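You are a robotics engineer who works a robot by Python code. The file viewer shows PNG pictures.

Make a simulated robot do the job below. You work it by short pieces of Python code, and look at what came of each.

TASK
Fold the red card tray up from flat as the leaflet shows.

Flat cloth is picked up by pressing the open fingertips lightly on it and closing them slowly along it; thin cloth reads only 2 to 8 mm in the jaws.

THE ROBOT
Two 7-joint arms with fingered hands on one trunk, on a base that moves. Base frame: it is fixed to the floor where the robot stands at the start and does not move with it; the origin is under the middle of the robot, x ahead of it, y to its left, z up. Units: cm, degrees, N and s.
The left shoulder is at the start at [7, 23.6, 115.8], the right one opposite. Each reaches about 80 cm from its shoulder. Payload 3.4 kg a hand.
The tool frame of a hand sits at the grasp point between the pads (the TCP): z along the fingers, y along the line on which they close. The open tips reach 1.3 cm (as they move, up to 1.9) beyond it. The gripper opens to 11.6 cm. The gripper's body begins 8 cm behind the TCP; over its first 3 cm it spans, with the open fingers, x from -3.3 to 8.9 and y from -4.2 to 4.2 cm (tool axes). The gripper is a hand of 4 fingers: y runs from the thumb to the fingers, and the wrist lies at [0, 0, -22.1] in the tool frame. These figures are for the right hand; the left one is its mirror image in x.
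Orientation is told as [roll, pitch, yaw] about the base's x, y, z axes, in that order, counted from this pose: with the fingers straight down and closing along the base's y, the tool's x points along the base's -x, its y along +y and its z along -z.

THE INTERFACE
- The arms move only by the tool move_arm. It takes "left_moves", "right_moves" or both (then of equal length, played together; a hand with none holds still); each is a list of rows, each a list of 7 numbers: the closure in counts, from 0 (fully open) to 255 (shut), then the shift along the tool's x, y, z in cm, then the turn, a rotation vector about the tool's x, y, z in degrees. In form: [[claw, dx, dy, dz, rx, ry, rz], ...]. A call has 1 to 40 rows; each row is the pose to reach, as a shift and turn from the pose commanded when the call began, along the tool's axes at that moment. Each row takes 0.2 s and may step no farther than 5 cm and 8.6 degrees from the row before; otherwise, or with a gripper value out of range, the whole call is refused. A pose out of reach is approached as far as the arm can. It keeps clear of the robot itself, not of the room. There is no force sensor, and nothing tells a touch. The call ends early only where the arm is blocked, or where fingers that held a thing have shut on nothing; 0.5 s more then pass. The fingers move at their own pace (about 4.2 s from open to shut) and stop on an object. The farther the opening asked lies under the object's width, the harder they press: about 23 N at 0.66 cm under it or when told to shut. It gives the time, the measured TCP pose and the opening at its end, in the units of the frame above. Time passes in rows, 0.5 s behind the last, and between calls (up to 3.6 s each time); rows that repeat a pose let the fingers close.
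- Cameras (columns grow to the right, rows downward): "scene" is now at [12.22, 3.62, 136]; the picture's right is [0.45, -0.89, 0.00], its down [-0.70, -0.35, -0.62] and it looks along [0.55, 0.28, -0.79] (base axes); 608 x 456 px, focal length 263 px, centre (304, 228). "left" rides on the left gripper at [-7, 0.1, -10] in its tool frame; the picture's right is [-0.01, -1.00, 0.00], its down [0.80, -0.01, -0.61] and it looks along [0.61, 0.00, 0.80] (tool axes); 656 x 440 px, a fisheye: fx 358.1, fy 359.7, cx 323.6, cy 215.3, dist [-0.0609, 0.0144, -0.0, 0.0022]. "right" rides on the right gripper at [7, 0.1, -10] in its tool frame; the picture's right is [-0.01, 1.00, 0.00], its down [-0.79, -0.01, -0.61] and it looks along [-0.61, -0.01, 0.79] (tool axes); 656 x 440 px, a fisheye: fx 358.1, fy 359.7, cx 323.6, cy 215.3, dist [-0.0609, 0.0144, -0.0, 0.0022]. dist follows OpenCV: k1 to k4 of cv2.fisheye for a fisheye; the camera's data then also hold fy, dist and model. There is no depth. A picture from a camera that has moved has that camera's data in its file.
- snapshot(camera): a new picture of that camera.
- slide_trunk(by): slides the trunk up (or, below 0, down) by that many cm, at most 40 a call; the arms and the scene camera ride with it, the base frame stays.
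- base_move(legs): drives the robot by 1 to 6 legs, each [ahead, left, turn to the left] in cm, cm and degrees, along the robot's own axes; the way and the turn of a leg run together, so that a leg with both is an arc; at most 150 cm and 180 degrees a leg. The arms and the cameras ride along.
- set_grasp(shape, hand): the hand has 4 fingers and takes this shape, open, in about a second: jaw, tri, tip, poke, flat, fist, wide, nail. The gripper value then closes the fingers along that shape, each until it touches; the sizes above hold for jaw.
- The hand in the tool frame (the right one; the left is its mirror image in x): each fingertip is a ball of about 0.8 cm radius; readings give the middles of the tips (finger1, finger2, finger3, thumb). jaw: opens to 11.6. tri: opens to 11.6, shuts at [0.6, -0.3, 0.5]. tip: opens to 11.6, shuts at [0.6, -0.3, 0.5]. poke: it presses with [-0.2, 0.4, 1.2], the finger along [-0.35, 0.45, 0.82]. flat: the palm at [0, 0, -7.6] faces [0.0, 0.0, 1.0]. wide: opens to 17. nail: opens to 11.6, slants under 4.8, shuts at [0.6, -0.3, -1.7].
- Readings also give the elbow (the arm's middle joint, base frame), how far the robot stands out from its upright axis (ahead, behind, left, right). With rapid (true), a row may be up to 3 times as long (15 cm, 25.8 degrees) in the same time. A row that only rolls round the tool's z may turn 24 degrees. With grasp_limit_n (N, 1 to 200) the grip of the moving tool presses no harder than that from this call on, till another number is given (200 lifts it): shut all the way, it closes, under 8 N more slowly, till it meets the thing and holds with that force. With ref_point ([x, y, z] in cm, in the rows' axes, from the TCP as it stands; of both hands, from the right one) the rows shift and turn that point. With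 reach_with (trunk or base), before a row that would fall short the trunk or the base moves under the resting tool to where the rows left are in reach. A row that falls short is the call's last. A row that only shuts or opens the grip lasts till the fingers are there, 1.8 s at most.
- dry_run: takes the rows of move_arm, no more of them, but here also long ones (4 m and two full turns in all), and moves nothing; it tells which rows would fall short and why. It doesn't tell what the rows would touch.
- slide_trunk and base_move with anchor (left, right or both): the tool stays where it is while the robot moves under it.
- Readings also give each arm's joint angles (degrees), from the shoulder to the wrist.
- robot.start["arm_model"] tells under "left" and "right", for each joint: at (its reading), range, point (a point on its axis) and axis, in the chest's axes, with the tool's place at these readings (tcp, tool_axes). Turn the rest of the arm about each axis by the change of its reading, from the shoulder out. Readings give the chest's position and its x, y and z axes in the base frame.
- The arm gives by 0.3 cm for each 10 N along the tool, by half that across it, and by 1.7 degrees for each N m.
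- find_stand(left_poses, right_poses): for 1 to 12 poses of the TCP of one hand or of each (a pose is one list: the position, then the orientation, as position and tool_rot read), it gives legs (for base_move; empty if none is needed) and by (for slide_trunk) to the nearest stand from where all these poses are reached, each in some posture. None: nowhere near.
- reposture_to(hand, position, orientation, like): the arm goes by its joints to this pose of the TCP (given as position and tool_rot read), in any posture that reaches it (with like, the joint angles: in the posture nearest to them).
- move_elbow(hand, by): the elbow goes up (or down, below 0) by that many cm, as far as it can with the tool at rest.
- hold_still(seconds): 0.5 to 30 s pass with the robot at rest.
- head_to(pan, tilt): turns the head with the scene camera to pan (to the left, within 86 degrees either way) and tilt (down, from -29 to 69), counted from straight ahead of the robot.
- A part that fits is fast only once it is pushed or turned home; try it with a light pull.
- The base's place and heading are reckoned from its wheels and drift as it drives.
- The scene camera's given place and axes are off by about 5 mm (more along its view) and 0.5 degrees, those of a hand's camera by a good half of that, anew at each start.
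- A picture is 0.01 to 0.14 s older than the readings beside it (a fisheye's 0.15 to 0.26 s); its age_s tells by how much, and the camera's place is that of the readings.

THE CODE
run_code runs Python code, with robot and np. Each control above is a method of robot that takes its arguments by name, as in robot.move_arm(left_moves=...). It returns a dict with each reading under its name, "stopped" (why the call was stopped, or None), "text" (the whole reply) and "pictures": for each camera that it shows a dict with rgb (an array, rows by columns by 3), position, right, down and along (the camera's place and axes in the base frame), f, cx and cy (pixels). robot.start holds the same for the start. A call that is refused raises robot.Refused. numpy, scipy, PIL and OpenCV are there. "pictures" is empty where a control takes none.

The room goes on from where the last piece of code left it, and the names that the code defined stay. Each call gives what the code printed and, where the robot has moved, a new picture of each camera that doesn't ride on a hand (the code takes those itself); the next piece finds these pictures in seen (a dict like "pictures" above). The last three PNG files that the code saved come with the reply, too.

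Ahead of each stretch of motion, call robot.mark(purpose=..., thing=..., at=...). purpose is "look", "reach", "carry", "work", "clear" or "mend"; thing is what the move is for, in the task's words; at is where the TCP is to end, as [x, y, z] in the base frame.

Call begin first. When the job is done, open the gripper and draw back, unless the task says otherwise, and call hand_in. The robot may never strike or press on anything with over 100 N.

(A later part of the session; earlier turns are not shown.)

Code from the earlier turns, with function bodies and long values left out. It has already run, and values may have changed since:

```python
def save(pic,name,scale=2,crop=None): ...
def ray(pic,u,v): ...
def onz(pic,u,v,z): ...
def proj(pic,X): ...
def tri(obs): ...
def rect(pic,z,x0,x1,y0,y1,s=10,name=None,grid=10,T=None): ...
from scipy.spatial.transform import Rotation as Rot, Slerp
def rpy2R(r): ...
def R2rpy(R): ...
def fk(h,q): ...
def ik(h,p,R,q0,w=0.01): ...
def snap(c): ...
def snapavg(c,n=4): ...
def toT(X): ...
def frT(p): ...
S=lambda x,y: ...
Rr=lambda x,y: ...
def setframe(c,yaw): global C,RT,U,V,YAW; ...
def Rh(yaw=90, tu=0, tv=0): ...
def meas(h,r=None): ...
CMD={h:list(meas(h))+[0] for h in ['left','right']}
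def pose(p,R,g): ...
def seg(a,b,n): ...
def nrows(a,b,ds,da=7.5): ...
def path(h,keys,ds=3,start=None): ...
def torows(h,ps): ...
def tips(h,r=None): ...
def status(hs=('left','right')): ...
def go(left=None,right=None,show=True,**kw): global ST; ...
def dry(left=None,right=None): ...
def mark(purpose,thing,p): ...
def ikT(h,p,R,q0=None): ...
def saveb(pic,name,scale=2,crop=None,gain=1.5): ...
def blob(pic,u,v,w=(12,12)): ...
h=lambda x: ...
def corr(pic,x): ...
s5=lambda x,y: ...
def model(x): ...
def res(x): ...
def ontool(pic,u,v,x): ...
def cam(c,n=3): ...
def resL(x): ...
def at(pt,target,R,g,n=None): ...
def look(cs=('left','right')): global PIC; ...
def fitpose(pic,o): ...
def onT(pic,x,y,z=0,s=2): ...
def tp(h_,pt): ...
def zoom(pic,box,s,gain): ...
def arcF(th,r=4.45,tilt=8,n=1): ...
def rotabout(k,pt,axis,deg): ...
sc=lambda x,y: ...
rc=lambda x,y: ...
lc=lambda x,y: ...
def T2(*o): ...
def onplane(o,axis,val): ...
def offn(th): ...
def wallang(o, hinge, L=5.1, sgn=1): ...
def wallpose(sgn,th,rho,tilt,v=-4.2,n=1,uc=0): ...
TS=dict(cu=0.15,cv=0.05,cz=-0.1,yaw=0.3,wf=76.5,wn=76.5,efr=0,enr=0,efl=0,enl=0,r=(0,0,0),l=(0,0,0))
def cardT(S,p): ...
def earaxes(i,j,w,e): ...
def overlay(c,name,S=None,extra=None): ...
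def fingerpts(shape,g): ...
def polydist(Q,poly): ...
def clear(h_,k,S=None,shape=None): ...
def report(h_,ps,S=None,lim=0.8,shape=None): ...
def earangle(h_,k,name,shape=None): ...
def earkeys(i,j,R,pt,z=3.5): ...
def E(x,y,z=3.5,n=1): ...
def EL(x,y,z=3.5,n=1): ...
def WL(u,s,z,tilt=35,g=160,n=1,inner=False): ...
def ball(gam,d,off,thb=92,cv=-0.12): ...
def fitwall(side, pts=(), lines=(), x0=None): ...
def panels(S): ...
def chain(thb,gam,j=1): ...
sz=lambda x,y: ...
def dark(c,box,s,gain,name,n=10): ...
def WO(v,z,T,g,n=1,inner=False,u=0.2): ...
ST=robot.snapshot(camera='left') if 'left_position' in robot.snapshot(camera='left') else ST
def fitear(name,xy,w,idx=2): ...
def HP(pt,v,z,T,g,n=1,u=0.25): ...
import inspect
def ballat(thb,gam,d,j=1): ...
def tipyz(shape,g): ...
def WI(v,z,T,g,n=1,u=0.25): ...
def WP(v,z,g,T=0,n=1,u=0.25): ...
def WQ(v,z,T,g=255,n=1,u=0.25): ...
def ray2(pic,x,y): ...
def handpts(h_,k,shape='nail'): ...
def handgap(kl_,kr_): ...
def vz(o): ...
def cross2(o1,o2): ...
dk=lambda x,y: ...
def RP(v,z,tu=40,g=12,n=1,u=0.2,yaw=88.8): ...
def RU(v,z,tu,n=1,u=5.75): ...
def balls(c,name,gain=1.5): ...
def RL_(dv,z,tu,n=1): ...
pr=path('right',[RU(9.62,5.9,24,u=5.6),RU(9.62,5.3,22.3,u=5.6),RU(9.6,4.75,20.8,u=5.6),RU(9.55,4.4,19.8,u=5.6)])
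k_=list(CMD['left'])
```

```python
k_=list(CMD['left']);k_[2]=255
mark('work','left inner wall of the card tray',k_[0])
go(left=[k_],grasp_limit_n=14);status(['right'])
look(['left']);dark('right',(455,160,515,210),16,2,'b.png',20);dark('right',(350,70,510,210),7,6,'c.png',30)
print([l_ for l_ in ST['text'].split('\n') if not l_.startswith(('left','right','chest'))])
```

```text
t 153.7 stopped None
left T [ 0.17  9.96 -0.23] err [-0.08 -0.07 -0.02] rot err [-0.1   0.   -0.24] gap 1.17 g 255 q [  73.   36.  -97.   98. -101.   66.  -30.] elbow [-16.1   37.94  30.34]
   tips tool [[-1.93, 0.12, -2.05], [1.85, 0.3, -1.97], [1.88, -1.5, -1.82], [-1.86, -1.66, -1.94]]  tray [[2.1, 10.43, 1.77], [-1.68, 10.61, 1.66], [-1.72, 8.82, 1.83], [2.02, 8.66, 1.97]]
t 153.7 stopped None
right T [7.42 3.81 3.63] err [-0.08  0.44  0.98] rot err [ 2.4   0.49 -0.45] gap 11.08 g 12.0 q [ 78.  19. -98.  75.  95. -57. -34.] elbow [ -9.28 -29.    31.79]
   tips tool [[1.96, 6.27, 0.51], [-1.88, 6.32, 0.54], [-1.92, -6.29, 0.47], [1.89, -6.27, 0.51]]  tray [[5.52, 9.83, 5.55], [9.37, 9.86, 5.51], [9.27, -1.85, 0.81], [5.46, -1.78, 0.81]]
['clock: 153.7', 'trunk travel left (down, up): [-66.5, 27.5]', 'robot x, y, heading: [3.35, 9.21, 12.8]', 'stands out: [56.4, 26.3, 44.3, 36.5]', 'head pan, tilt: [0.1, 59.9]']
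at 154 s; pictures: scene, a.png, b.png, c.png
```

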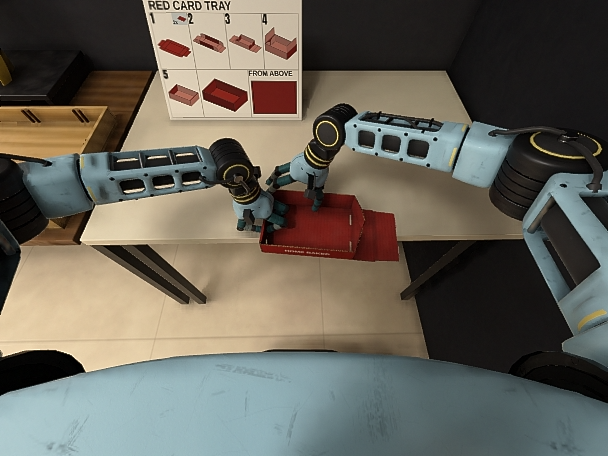

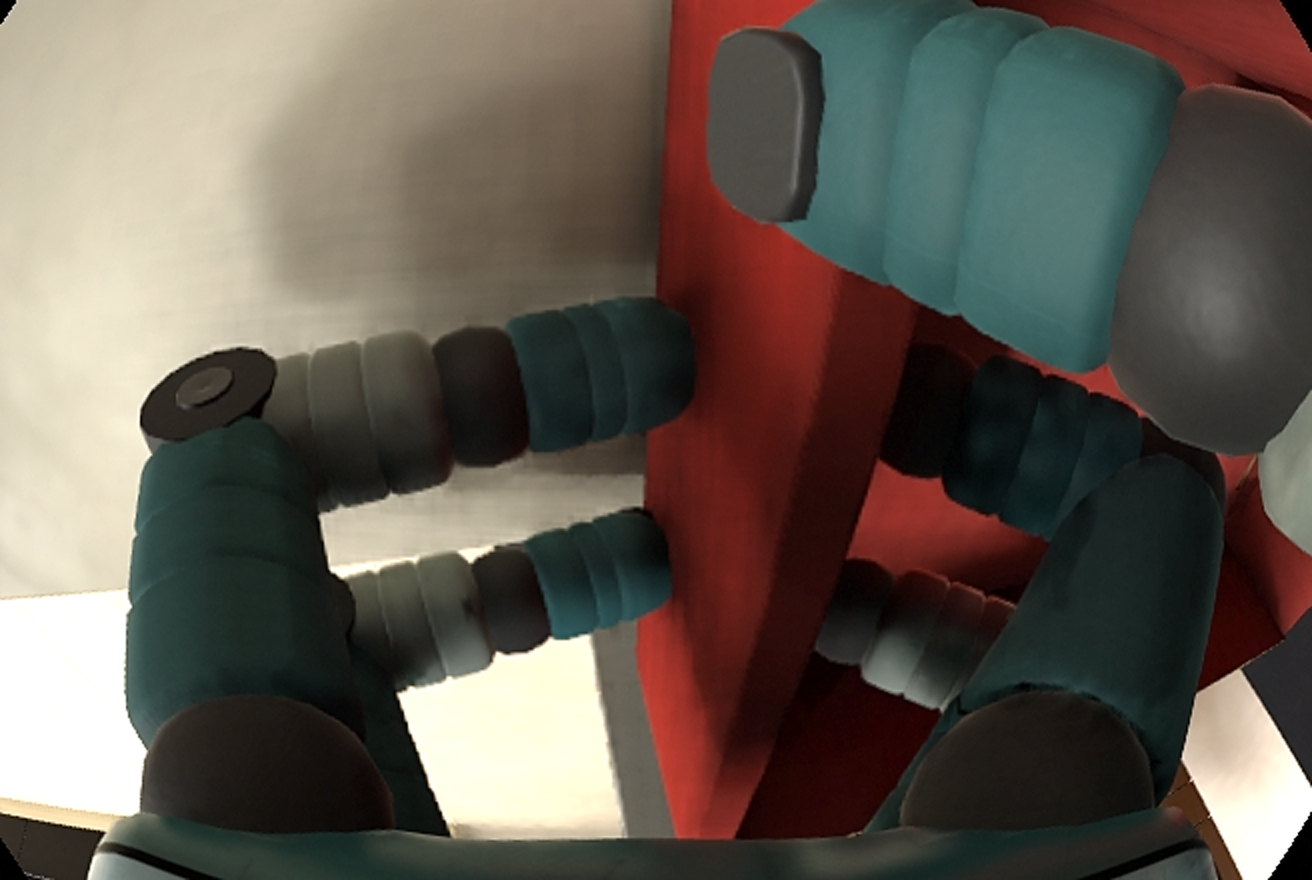

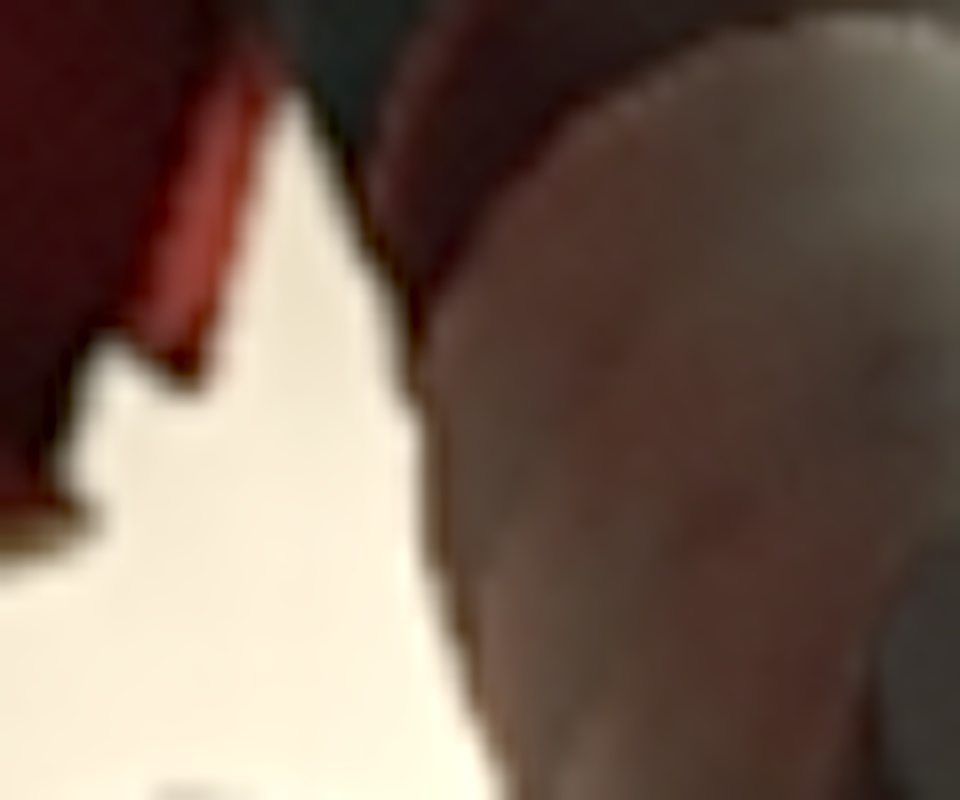

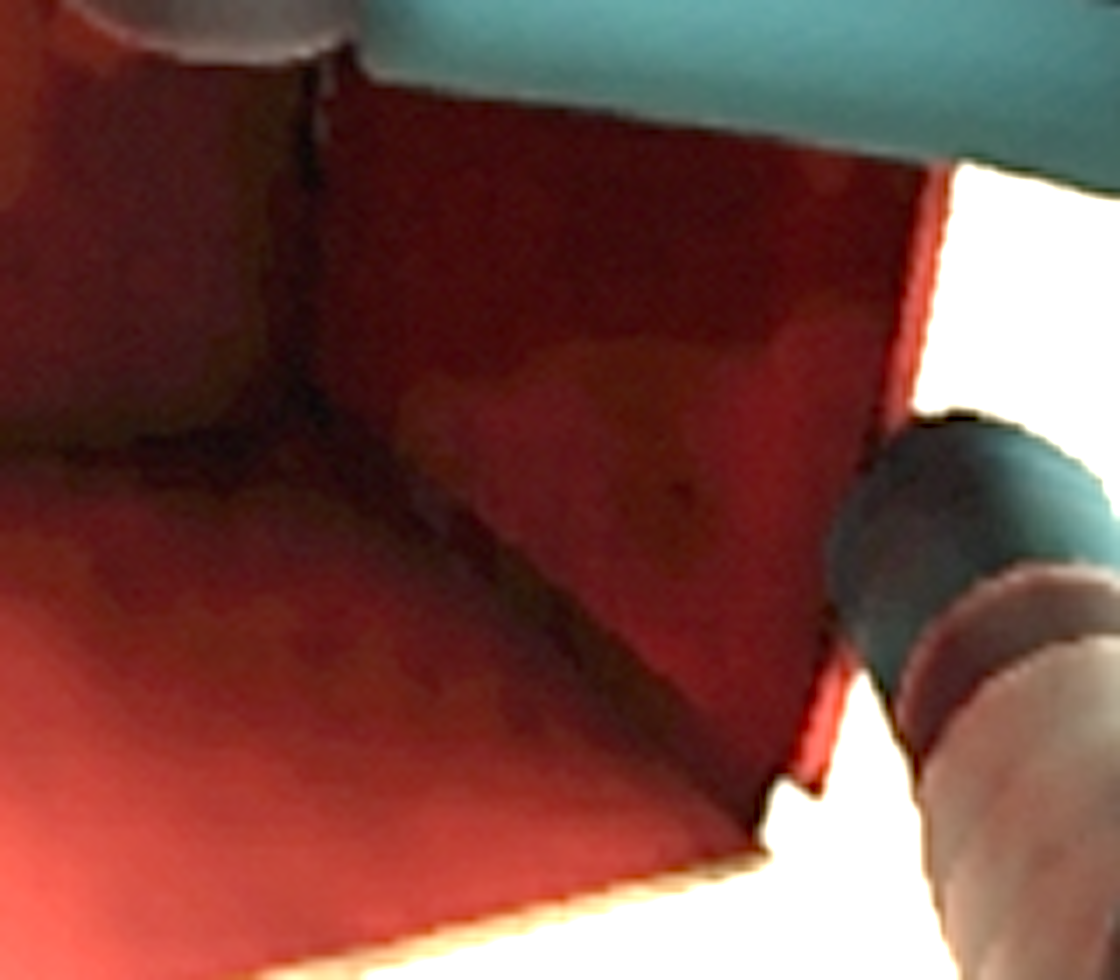

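```python
print('B',onplane(lc(915,310),2,5.33),onplane(lc(822,620),2,5.33))
pr=path('right',[RU(9.75,5.5,22.5,u=5.5),RU(9.6,6.25,24.7,u=5.5),RU(9.05,6.15,24.5,u=5.5)])
pl=path('left',[WQ(9.0,1.85,10,n=2)])
mark('mend','rim of the left end wall of the card tray',pr[-1][0])
go(left=pl,right=pr)
look([]);balls('left','a.png');balls('right','b.png')
```

```text
B [4.44 9.24 5.33] [1.21 9.36 5.33]
t 154.9 stopped None
left T [ 0.14  9.4  -0.38] err [-0.11 -0.18 -0.07] rot err [-0.   -0.1  -0.44] gap 1.18 g 255.0 q [  73.   36.  -97.   98. -102.   67.  -30.] elbow [-16.21  37.73  30.24]
   tips tool [[-1.94, -0.03, -2.13], [1.85, 0.3, -1.97], [1.88, -1.5, -1.82], [-1.93, -1.63, -1.88]]  tray [[2.08, 9.73, 1.73], [-1.71, 10.05, 1.51], [-1.75, 8.25, 1.67], [2.06, 8.11, 1.76]]
right T [7.39 3.09 4.36] err [-0.01  0.05  0.46] rot err [ 1.1  -0.   -0.14] gap 11.05 g 12.0 q [ 78.  23. -96.  79.  95. -55. -35.] elbow [ -9.95 -30.82  31.57]
   tips tool [[1.91, 4.78, 0.88], [-1.88, 6.32, 0.54], [-1.92, -6.29, 0.47], [1.89, -6.27, 0.51]]  tray [[5.49, 7.79, 5.64], [9.28, 9.02, 6.61], [9.3, -2.38, 1.22], [5.49, -2.34, 1.19]]
at 155 s; pictures: scene, a.png, b.png
```

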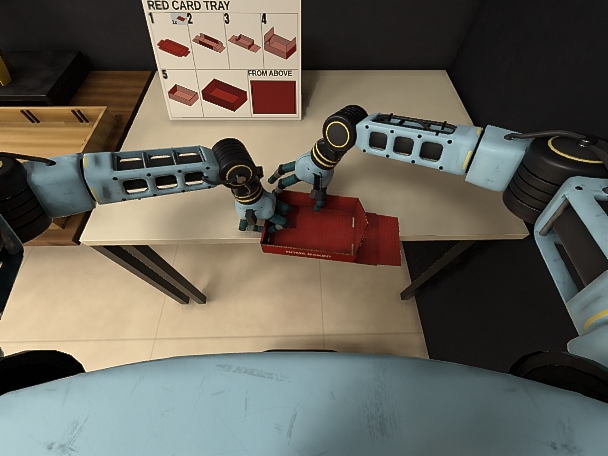

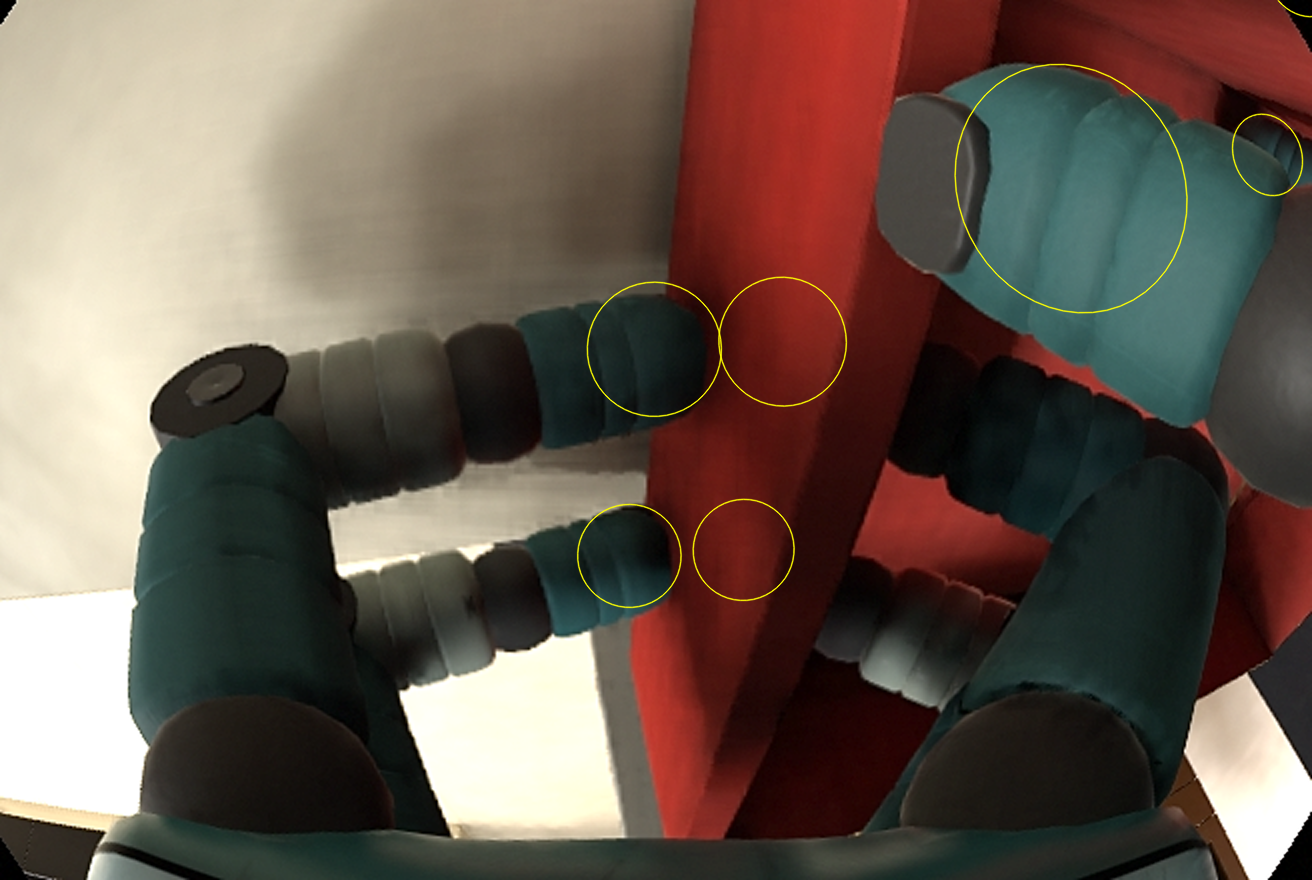

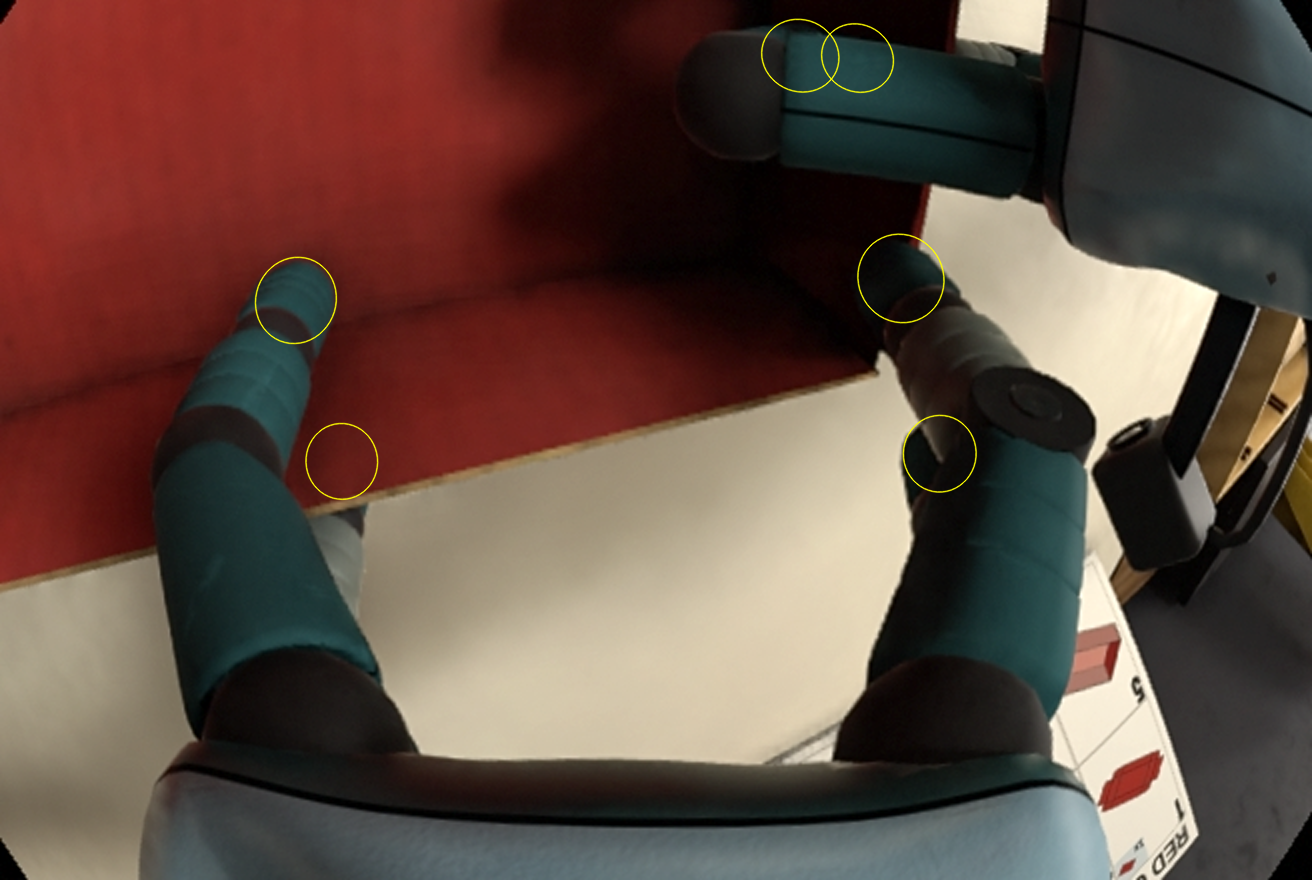

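```python
print('B',cross2(lc(930,310),rc(927,215)),'ball',T2(lc(1040,185),rc(900,281)))
print('A ray',[onplane(lc(857,290),2,z_) for z_ in (4.9,5.1)],'base',onplane(lc(678,150),2,-0.2),onplane(lc(635,620),2,-0.2))
dark('right',(350,70,510,210),7,6,'a.png',30);dark('scene',(245,180,400,272),8,1.8,'b.png',30)
print(ST['text'])
```

```text
B [8.55 5.36] ball (array([5.53, 7.93, 5.53]), 0.1)
A ray [array([4.38, 8.89, 4.9 ]), array([4.48, 9.  , 5.1 ])] base [ 3.98  9.05 -0.2 ] [-5.67  9.72 -0.2 ]
clock: 154.9
left_position: [44.89, 26.87, 77.95]
left_tool_rot: [-10.0, -0.1, 9.4]
left_finger_gap: 1.18
left_shape: nail
left_fingertips: [[-1.94, -0.03, -2.13], [1.85, 0.3, -1.97], [1.88, -1.5, -1.82], [-1.93, -1.63, -1.88]]
left_joint angles: [72.8, 35.6, -97.1, 97.7, -101.7, 66.6, -29.7]
left_elbow: [23.94, 51.99, 108.57]
right_position: [53.11, 21.89, 82.69]
right_tool_rot: [25.6, 0.0, 9.7]
right_finger_gap: 11.05
right_shape: nail
right_fingertips: [[1.91, 4.78, 0.88], [-1.88, 6.32, 0.54], [-1.92, -6.29, 0.47], [1.89, -6.27, 0.51]]
right_joint angles: [77.7, 22.9, -96.3, 79.3, 95.3, -55.3, -35.0]
right_elbow: [41.82, -14.48, 109.9]
left joints allow a turn about the tool's z of: [140.0, -200.0]
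right joints allow a turn about the tool's z of: [210.0, -130.0]
trunk travel left (down, up): [-66.5, 27.5]
robot x, y, heading: [3.35, 9.2, 12.8]
stands out: [55.9, 26.3, 43.8, 38.4]
chest position: [3.48, 9.3, 115.8]
chest axes: [[0.976, 0.218, -0.0021], [-0.218, 0.976, 0.0001], [0.0021, 0.0003, 1.0]]
head pan, tilt: [0.1, 59.9]
at 155 s; pictures: a.png, b.png
```

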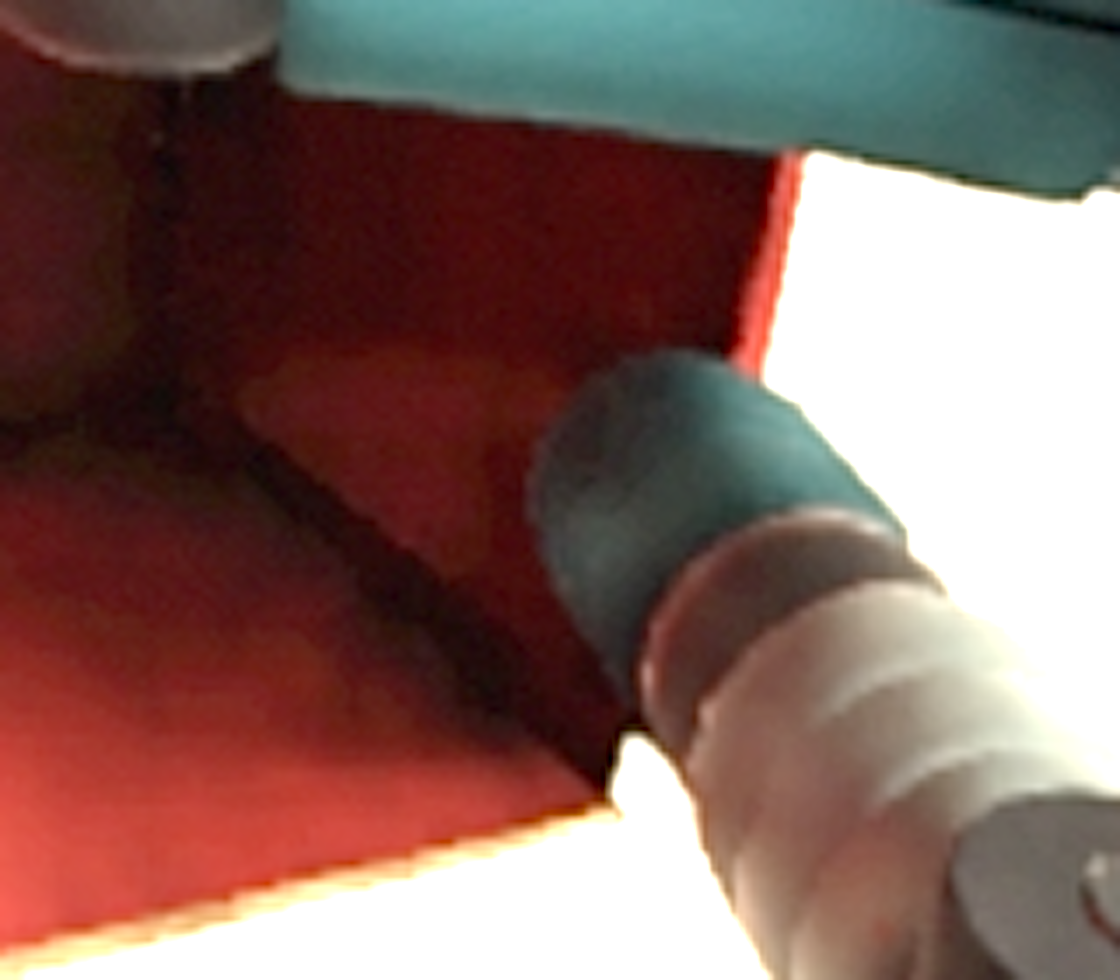

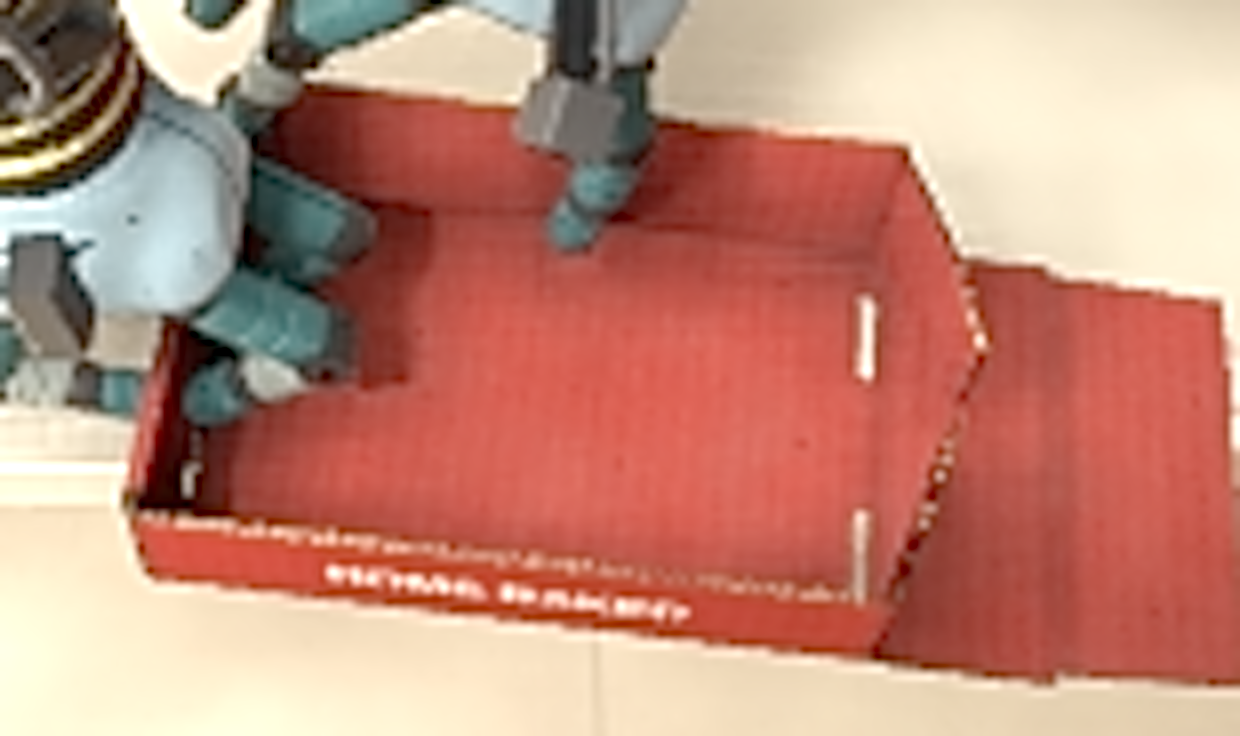

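```python
UP=[1.9,6.6,0.5];LO=[1.9,-6.6,0.5]
def RU(v,z,tu,n=1,u=5.5,yaw=0,g=0): return at(UP,[u,v,z],Rot.from_euler('z',yaw,degrees=True).as_matrix()@Rh(0,tu),g,n)
pr=path('right',[RU(9.0,6.9,24.5),RU(8.4,7.1,24,yaw=-1),RU(7.2,6.6,22,yaw=-2),RU(6.9,5.2,17,yaw=-3,u=5.6),RU(6.9,3.9,12,yaw=-3.5,u=5.7),RU(7.0,3.0,8,yaw=-3.5,u=5.7)])
TS.update(cu=-0.45,cv=-1.3,yaw=-4)
report('right',pr,lim=0.9);print([handgap(CMD['left'],k_) for k_ in pr]);overlay('scene','a.png');overlay('right','b.png')
```

```text
0 [7.4  2.79 4.62] 0 {'floor': (0.65, 3), 'wf': (0.33, 3), 'rl': (0.79, 0), 'il': (0.79, 0)}
1 [7.29 2.14 4.87] 0 {'wf': (0.51, 3), 'rl': (0.89, 0), 'il': (0.89, 0)}
2 [7.18 0.83 4.59] 0 {'floor': (0.88, 3), 'wf': (0.63, 3), 'rl': (0.87, 0), 'il': (0.87, 0)}
3 [7.16 0.35 3.75] 0 {'floor': (0.56, 3), 'wf': (0.69, 3), 'efl': (0.87, 0), 'rl': (0.63, 0), 'il': (0.62, 0), 'table': (0.82, 2)}
4 [7.2  0.24 3.02] 0 {'floor': (0.38, 3), 'wf': (0.69, 3), 'efl': (0.81, 0), 'il': (0.61, 0), 'table': (0.64, 2)}
5 [7.19 0.29 2.58] 0 {'floor': (0.38, 3), 'wf': (0.69, 3), 'efl': (0.71, 0), 'il': (0.51, 0), 'table': (0.64, 2)}
[(1.0, 5, 0), (1.07, 5, 0), (1.35, 3, 0), (1.37, 3, 0), (1.38, 3, 0), (1.32, 3, 0)]
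at 155 s; pictures: a.png, b.png
```

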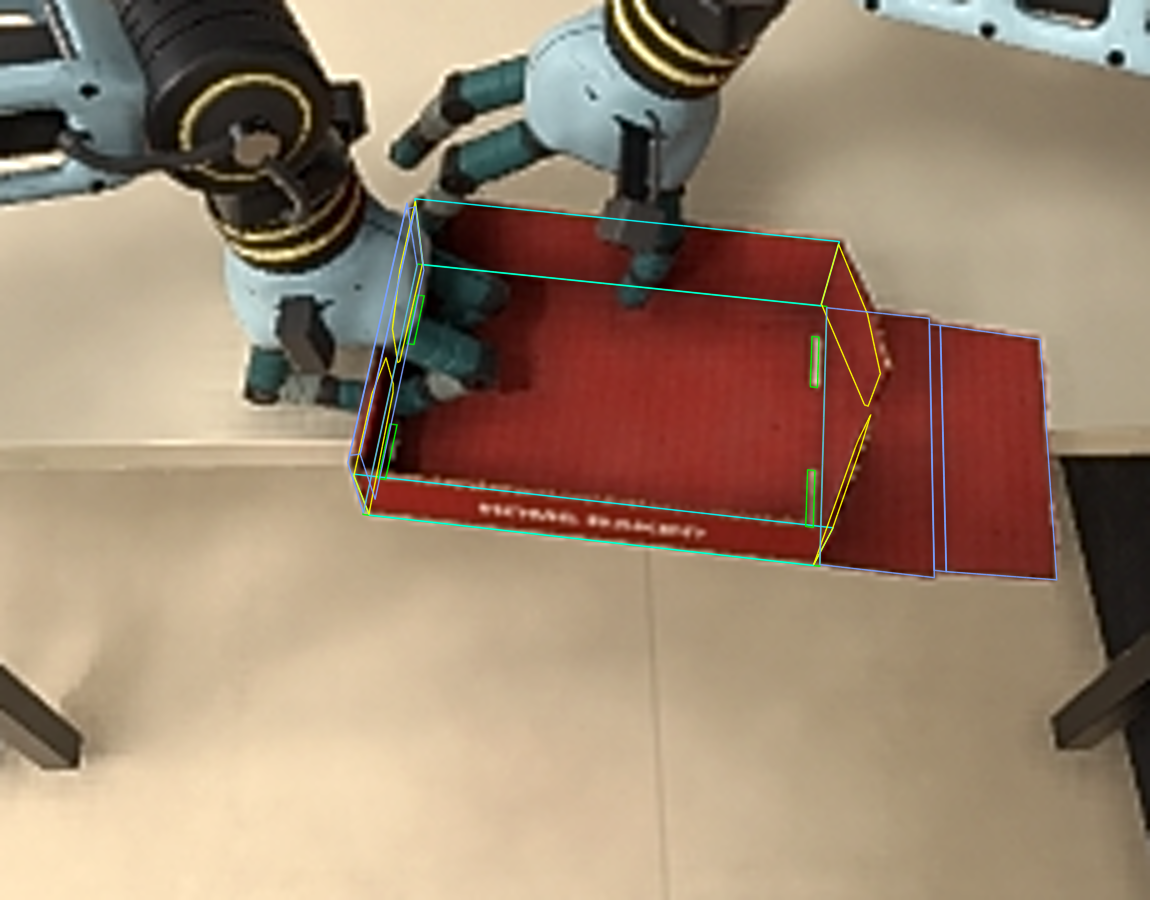

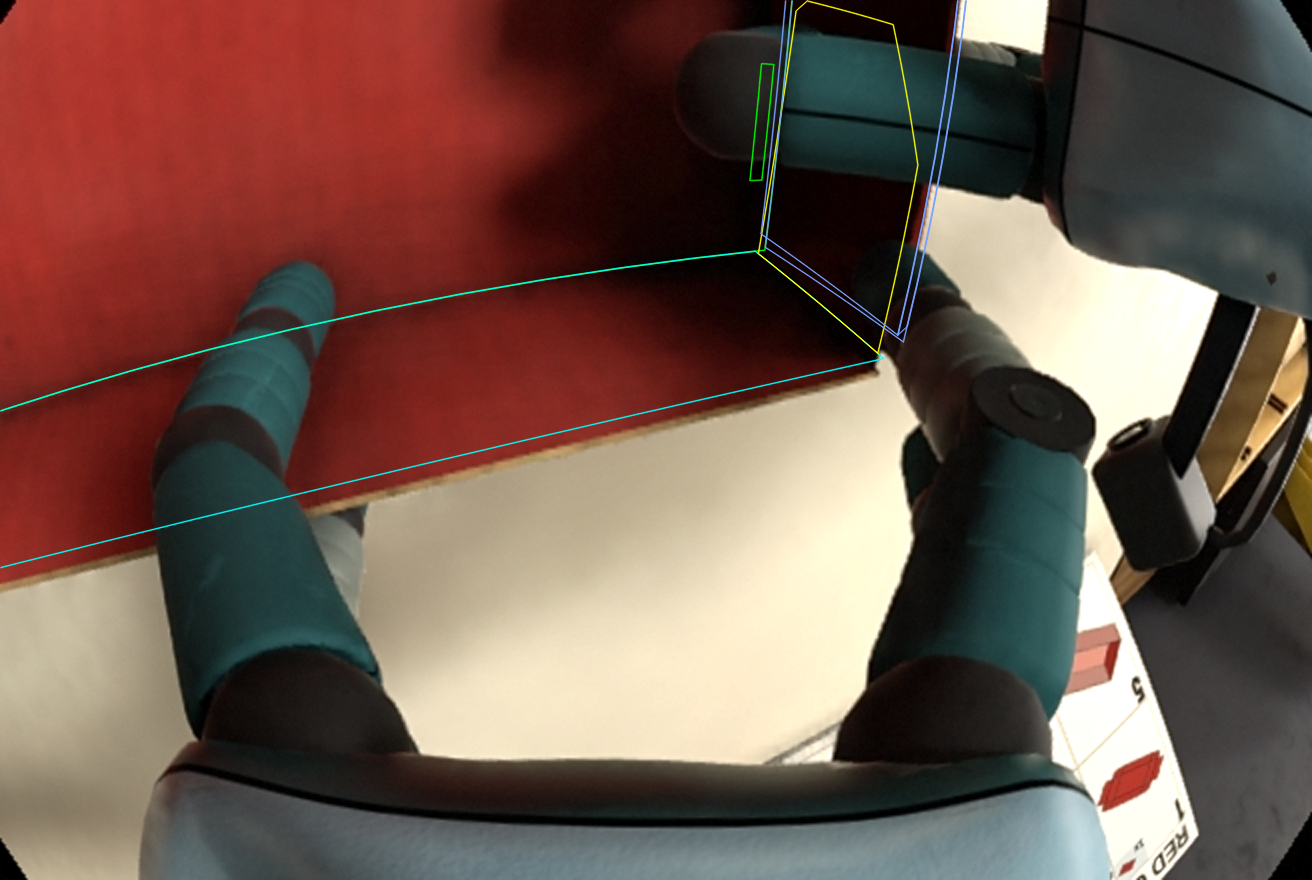

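```python
mark('mend','left inner wall of the card tray',pr[-1][0])
go(right=pr[:3]);status(['left'])
look([]);overlay('scene','a.png');overlay('right','b.png');overlay('left','c.png')
```

```text
t 156.0 stopped None
right T [7.08 0.75 4.55] err [-0.1  -0.08 -0.04] rot err [ 0.19 -0.21 -0.24] gap 11.54 g 0.0 q [ 81.  26. -99.  83.  94. -56. -31.] elbow [ -9.84 -32.07  32.66]
   tips tool [[1.86, 6.55, 0.47], [-1.88, 6.62, 0.54], [-1.87, -6.58, 0.53], [1.89, -6.63, 0.4]]  tray [[5.46, 7.06, 6.59], [9.2, 7.0, 6.56], [8.73, -5.21, 1.58], [4.97, -5.16, 1.67]]
t 156.0 stopped None
left T [ 0.19  9.56 -0.26] err [-0.06 -0.03  0.05] rot err [ 0.1   0.1  -0.24] gap 1.12 g 255.0 q [  73.   36.  -97.   98. -102.   67.  -29.] elbow [-16.21  37.73  30.24]
   tips tool [[-1.94, 0.11, -2.08], [1.89, 0.23, -2.04], [1.88, -1.5, -1.82], [-1.98, -1.72, -1.98]]  tray [[2.13, 10.01, 1.77], [-1.7, 10.14, 1.72], [-1.69, 8.4, 1.8], [2.17, 8.19, 1.99]]
at 156 s; pictures: scene, a.png, b.png, c.png
```

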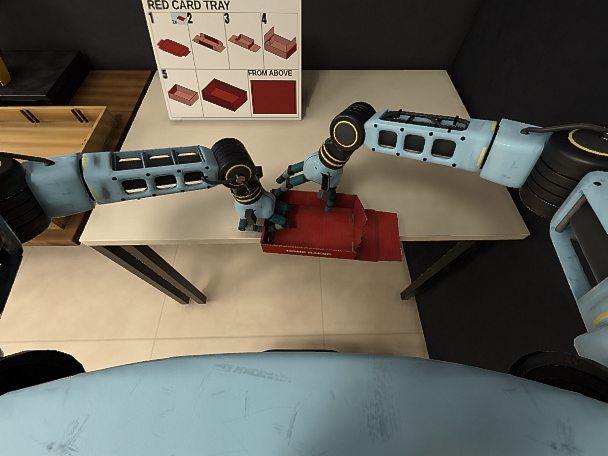

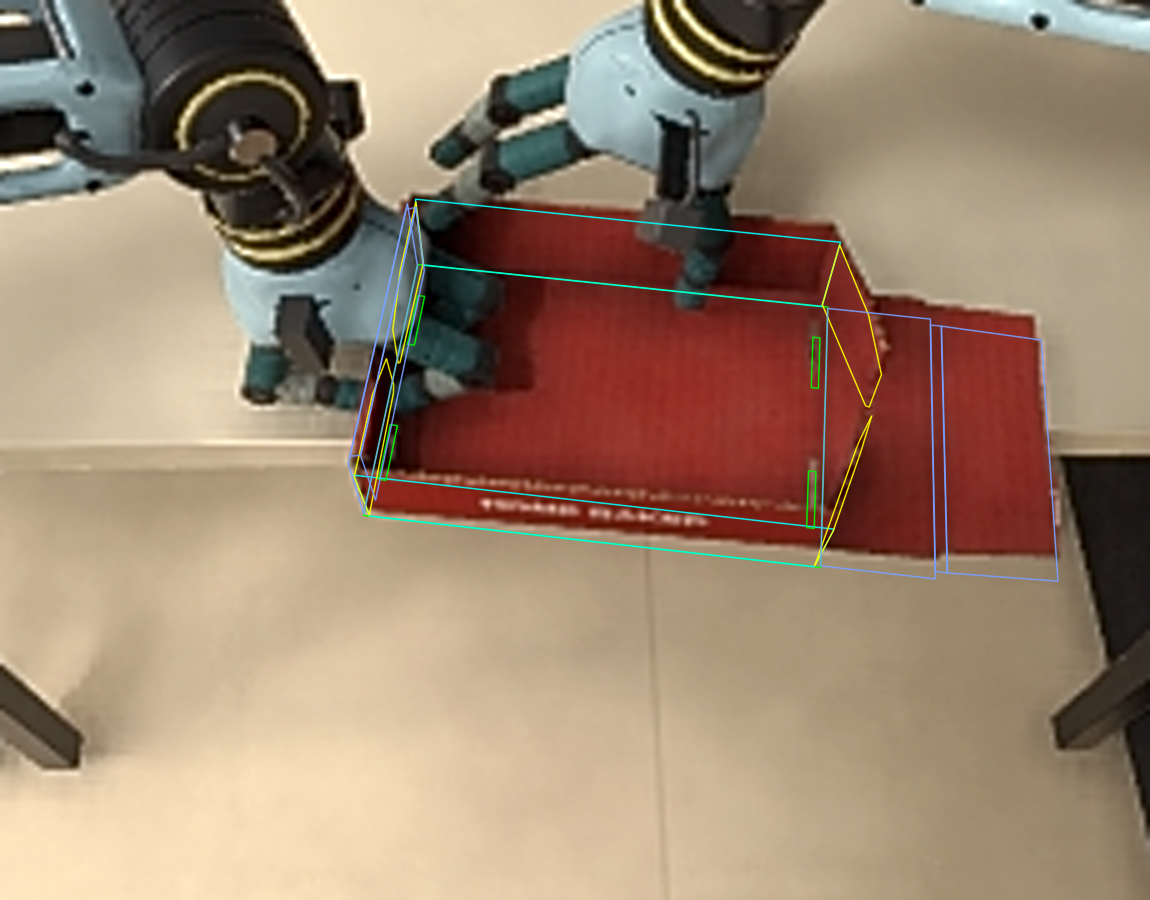

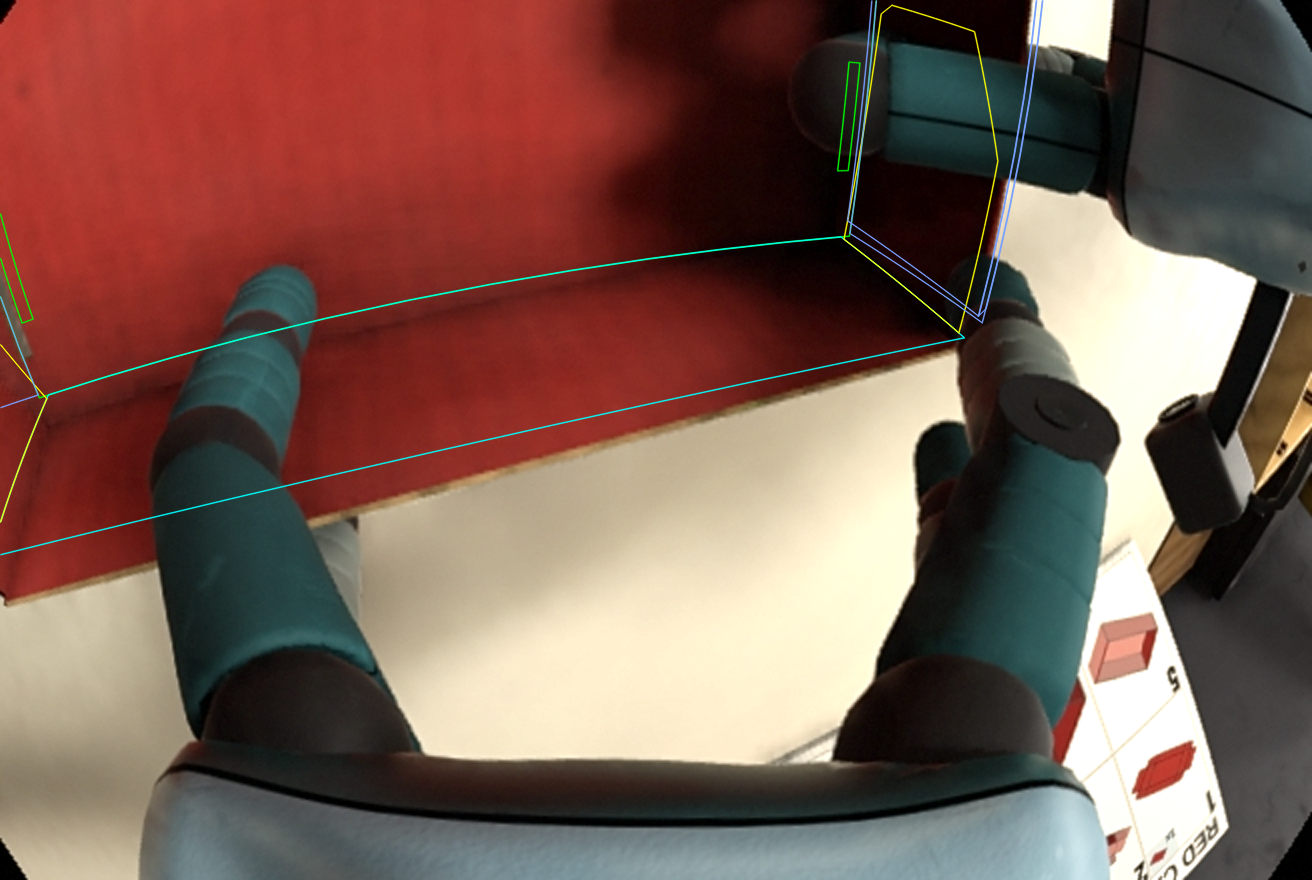

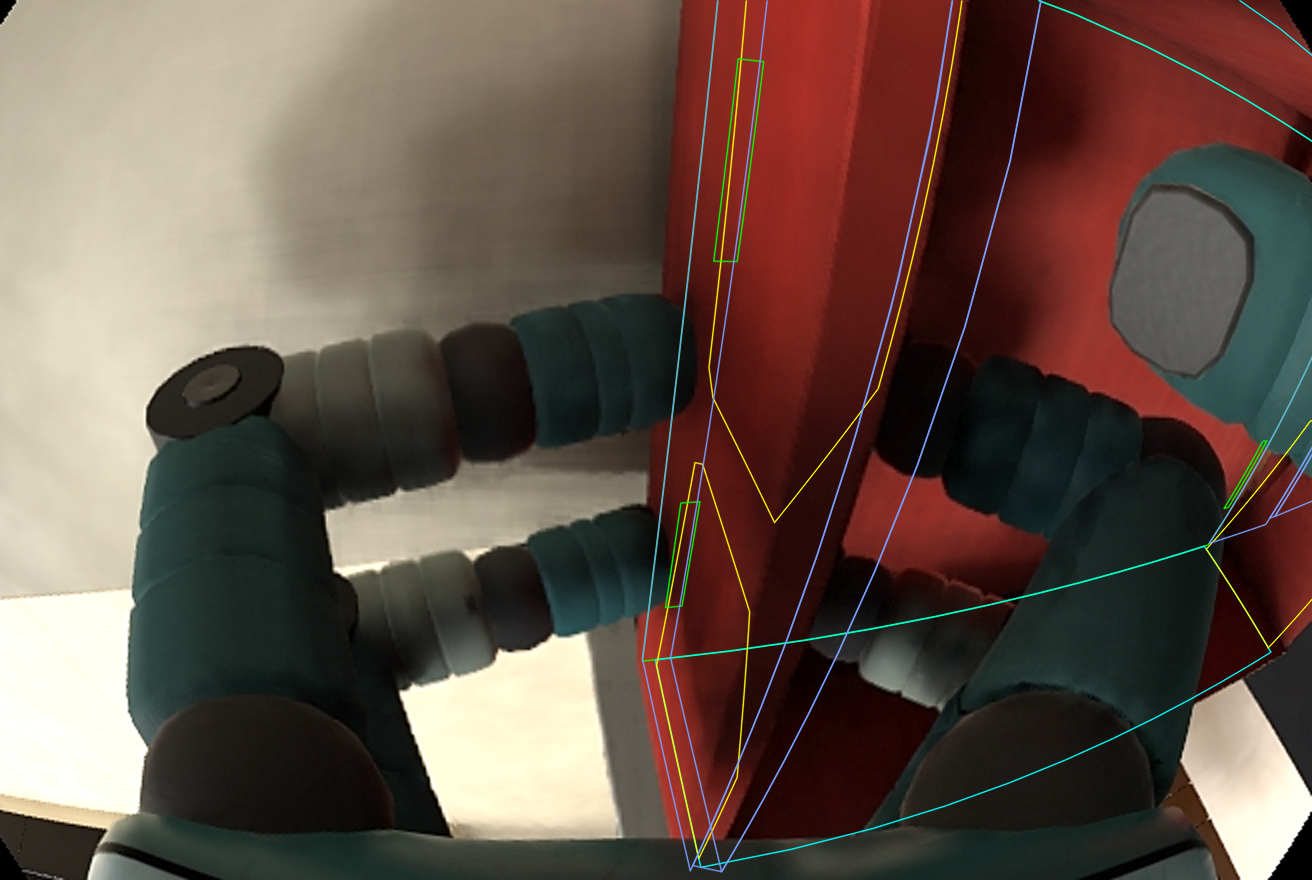

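```python
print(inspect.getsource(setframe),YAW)
print(onplane(lc(672,150),2,-0.2),onplane(lc(637,620),2,-0.2),cross2(lc(912,300),rc(1000,220)))
print('far crease',onplane(rc(48,427),2,-0.1),onplane(rc(450,303),2,-0.1),'top',onplane(rc(6,600),2,4.95),onplane(rc(900,364),2,4.95))
print('panel',onplane(sc(1033,317),2,-0.1),onplane(sc(1054,556),2,-0.1))
```

```text
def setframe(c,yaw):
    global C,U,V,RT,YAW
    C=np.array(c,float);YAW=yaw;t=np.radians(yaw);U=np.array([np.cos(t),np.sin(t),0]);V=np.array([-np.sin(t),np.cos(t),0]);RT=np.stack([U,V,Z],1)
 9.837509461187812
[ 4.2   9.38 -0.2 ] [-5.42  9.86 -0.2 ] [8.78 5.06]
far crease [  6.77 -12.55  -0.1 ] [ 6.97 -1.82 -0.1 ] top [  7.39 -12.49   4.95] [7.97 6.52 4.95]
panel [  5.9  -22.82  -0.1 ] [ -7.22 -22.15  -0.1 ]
at 156 s; pictures: none, as the robot has not moved
```

```python
setframe(frT([0.0,-1.17,0]),YAW-2.3);TS.update(cu=0,cv=0,yaw=0)
pr=path('right',[RU(8.3,5.2,17,u=5.45),RU(8.45,3.9,12,u=5.45),RU(8.75,3.0,8.5,u=5.45),RU(9.1,2.7,8,u=5.45),RU(9.15,2.2,8,u=5.45)])
report('right',pr,lim=0.9);print([handgap(CMD['left'],k_) for k_ in pr])
mark('reach','left inner wall of the card tray',pr[-1][0])
go(right=pr);status(['left'])
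look([]);overlay('scene','a.png');overlay('right','b.png');saveb(PIC['left'],'c.png',2,gain=2.2)
```

```text
0 [7.35 1.84 3.75] 0 {'floor': (0.56, 3), 'wf': (0.65, 2), 'table': (0.82, 2)}
1 [7.35 1.89 3.02] 0 {'floor': (0.38, 3), 'wf': (0.63, 2), 'il': (0.77, 0), 'table': (0.64, 2)}
2 [7.35 2.15 2.52] 0 {'floor': (0.27, 3), 'wf': (0.62, 2), 'efl': (0.67, 0), 'il': (0.47, 0), 'table': (0.53, 2)}
3 [7.35 2.49 2.28] 0 {'floor': (0.08, 3), 'wf': (0.62, 2), 'efl': (0.32, 0), 'ol': (0.62, 0), 'il': (0.12, 0), 'table': (0.34, 2)}
4 [7.35 2.54 1.78] 0 {'floor': (-0.42, 3), 'wf': (0.59, 2), 'efl': (0.27, 0), 'ol': (0.57, 0), 'il': (0.07, 0), 'table': (-0.16, 2)}
[(1.56, 3, 0), (1.49, 3, 0), (1.43, 3, 0), (1.42, 3, 0), (1.39, 3, 0)]
t 157.4 stopped None
right T [7.42 2.48 1.83] err [ 0.07 -0.07  0.06] rot err [ 0.1   0.2  -0.14] gap 11.55 g 0.0 q [  82.   14. -103.   72.   91.  -66.  -26.] elbow [ -7.66 -25.77  32.95]
   tips tool [[1.87, 6.6, 0.49], [-1.88, 6.62, 0.54], [-1.87, -6.58, 0.53], [1.88, -6.66, 0.29]]  tray [[5.57, 9.09, 2.28], [9.32, 9.1, 2.23], [9.27, -3.97, 0.38], [5.52, -4.07, 0.61]]
t 157.4 stopped None
left T [-0.26 10.72 -0.26] err [-0.08 -0.04  0.05] rot err [ 0.2   0.01 -0.24] gap 1.09 g 255.0 q [  73.   36.  -97.   98. -102.   67.  -29.] elbow [-17.76  38.22  30.24]
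   tips tool [[-1.94, 0.11, -2.08], [1.89, 0.23, -2.04], [1.88, -1.5, -1.82], [-1.96, -1.55, -2.05]]  tray [[1.66, 11.25, 1.77], [-2.17, 11.22, 1.71], [-2.1, 9.48, 1.79], [1.74, 9.61, 2.03]]
at 157 s; pictures: scene, a.png, b.png, c.png
```

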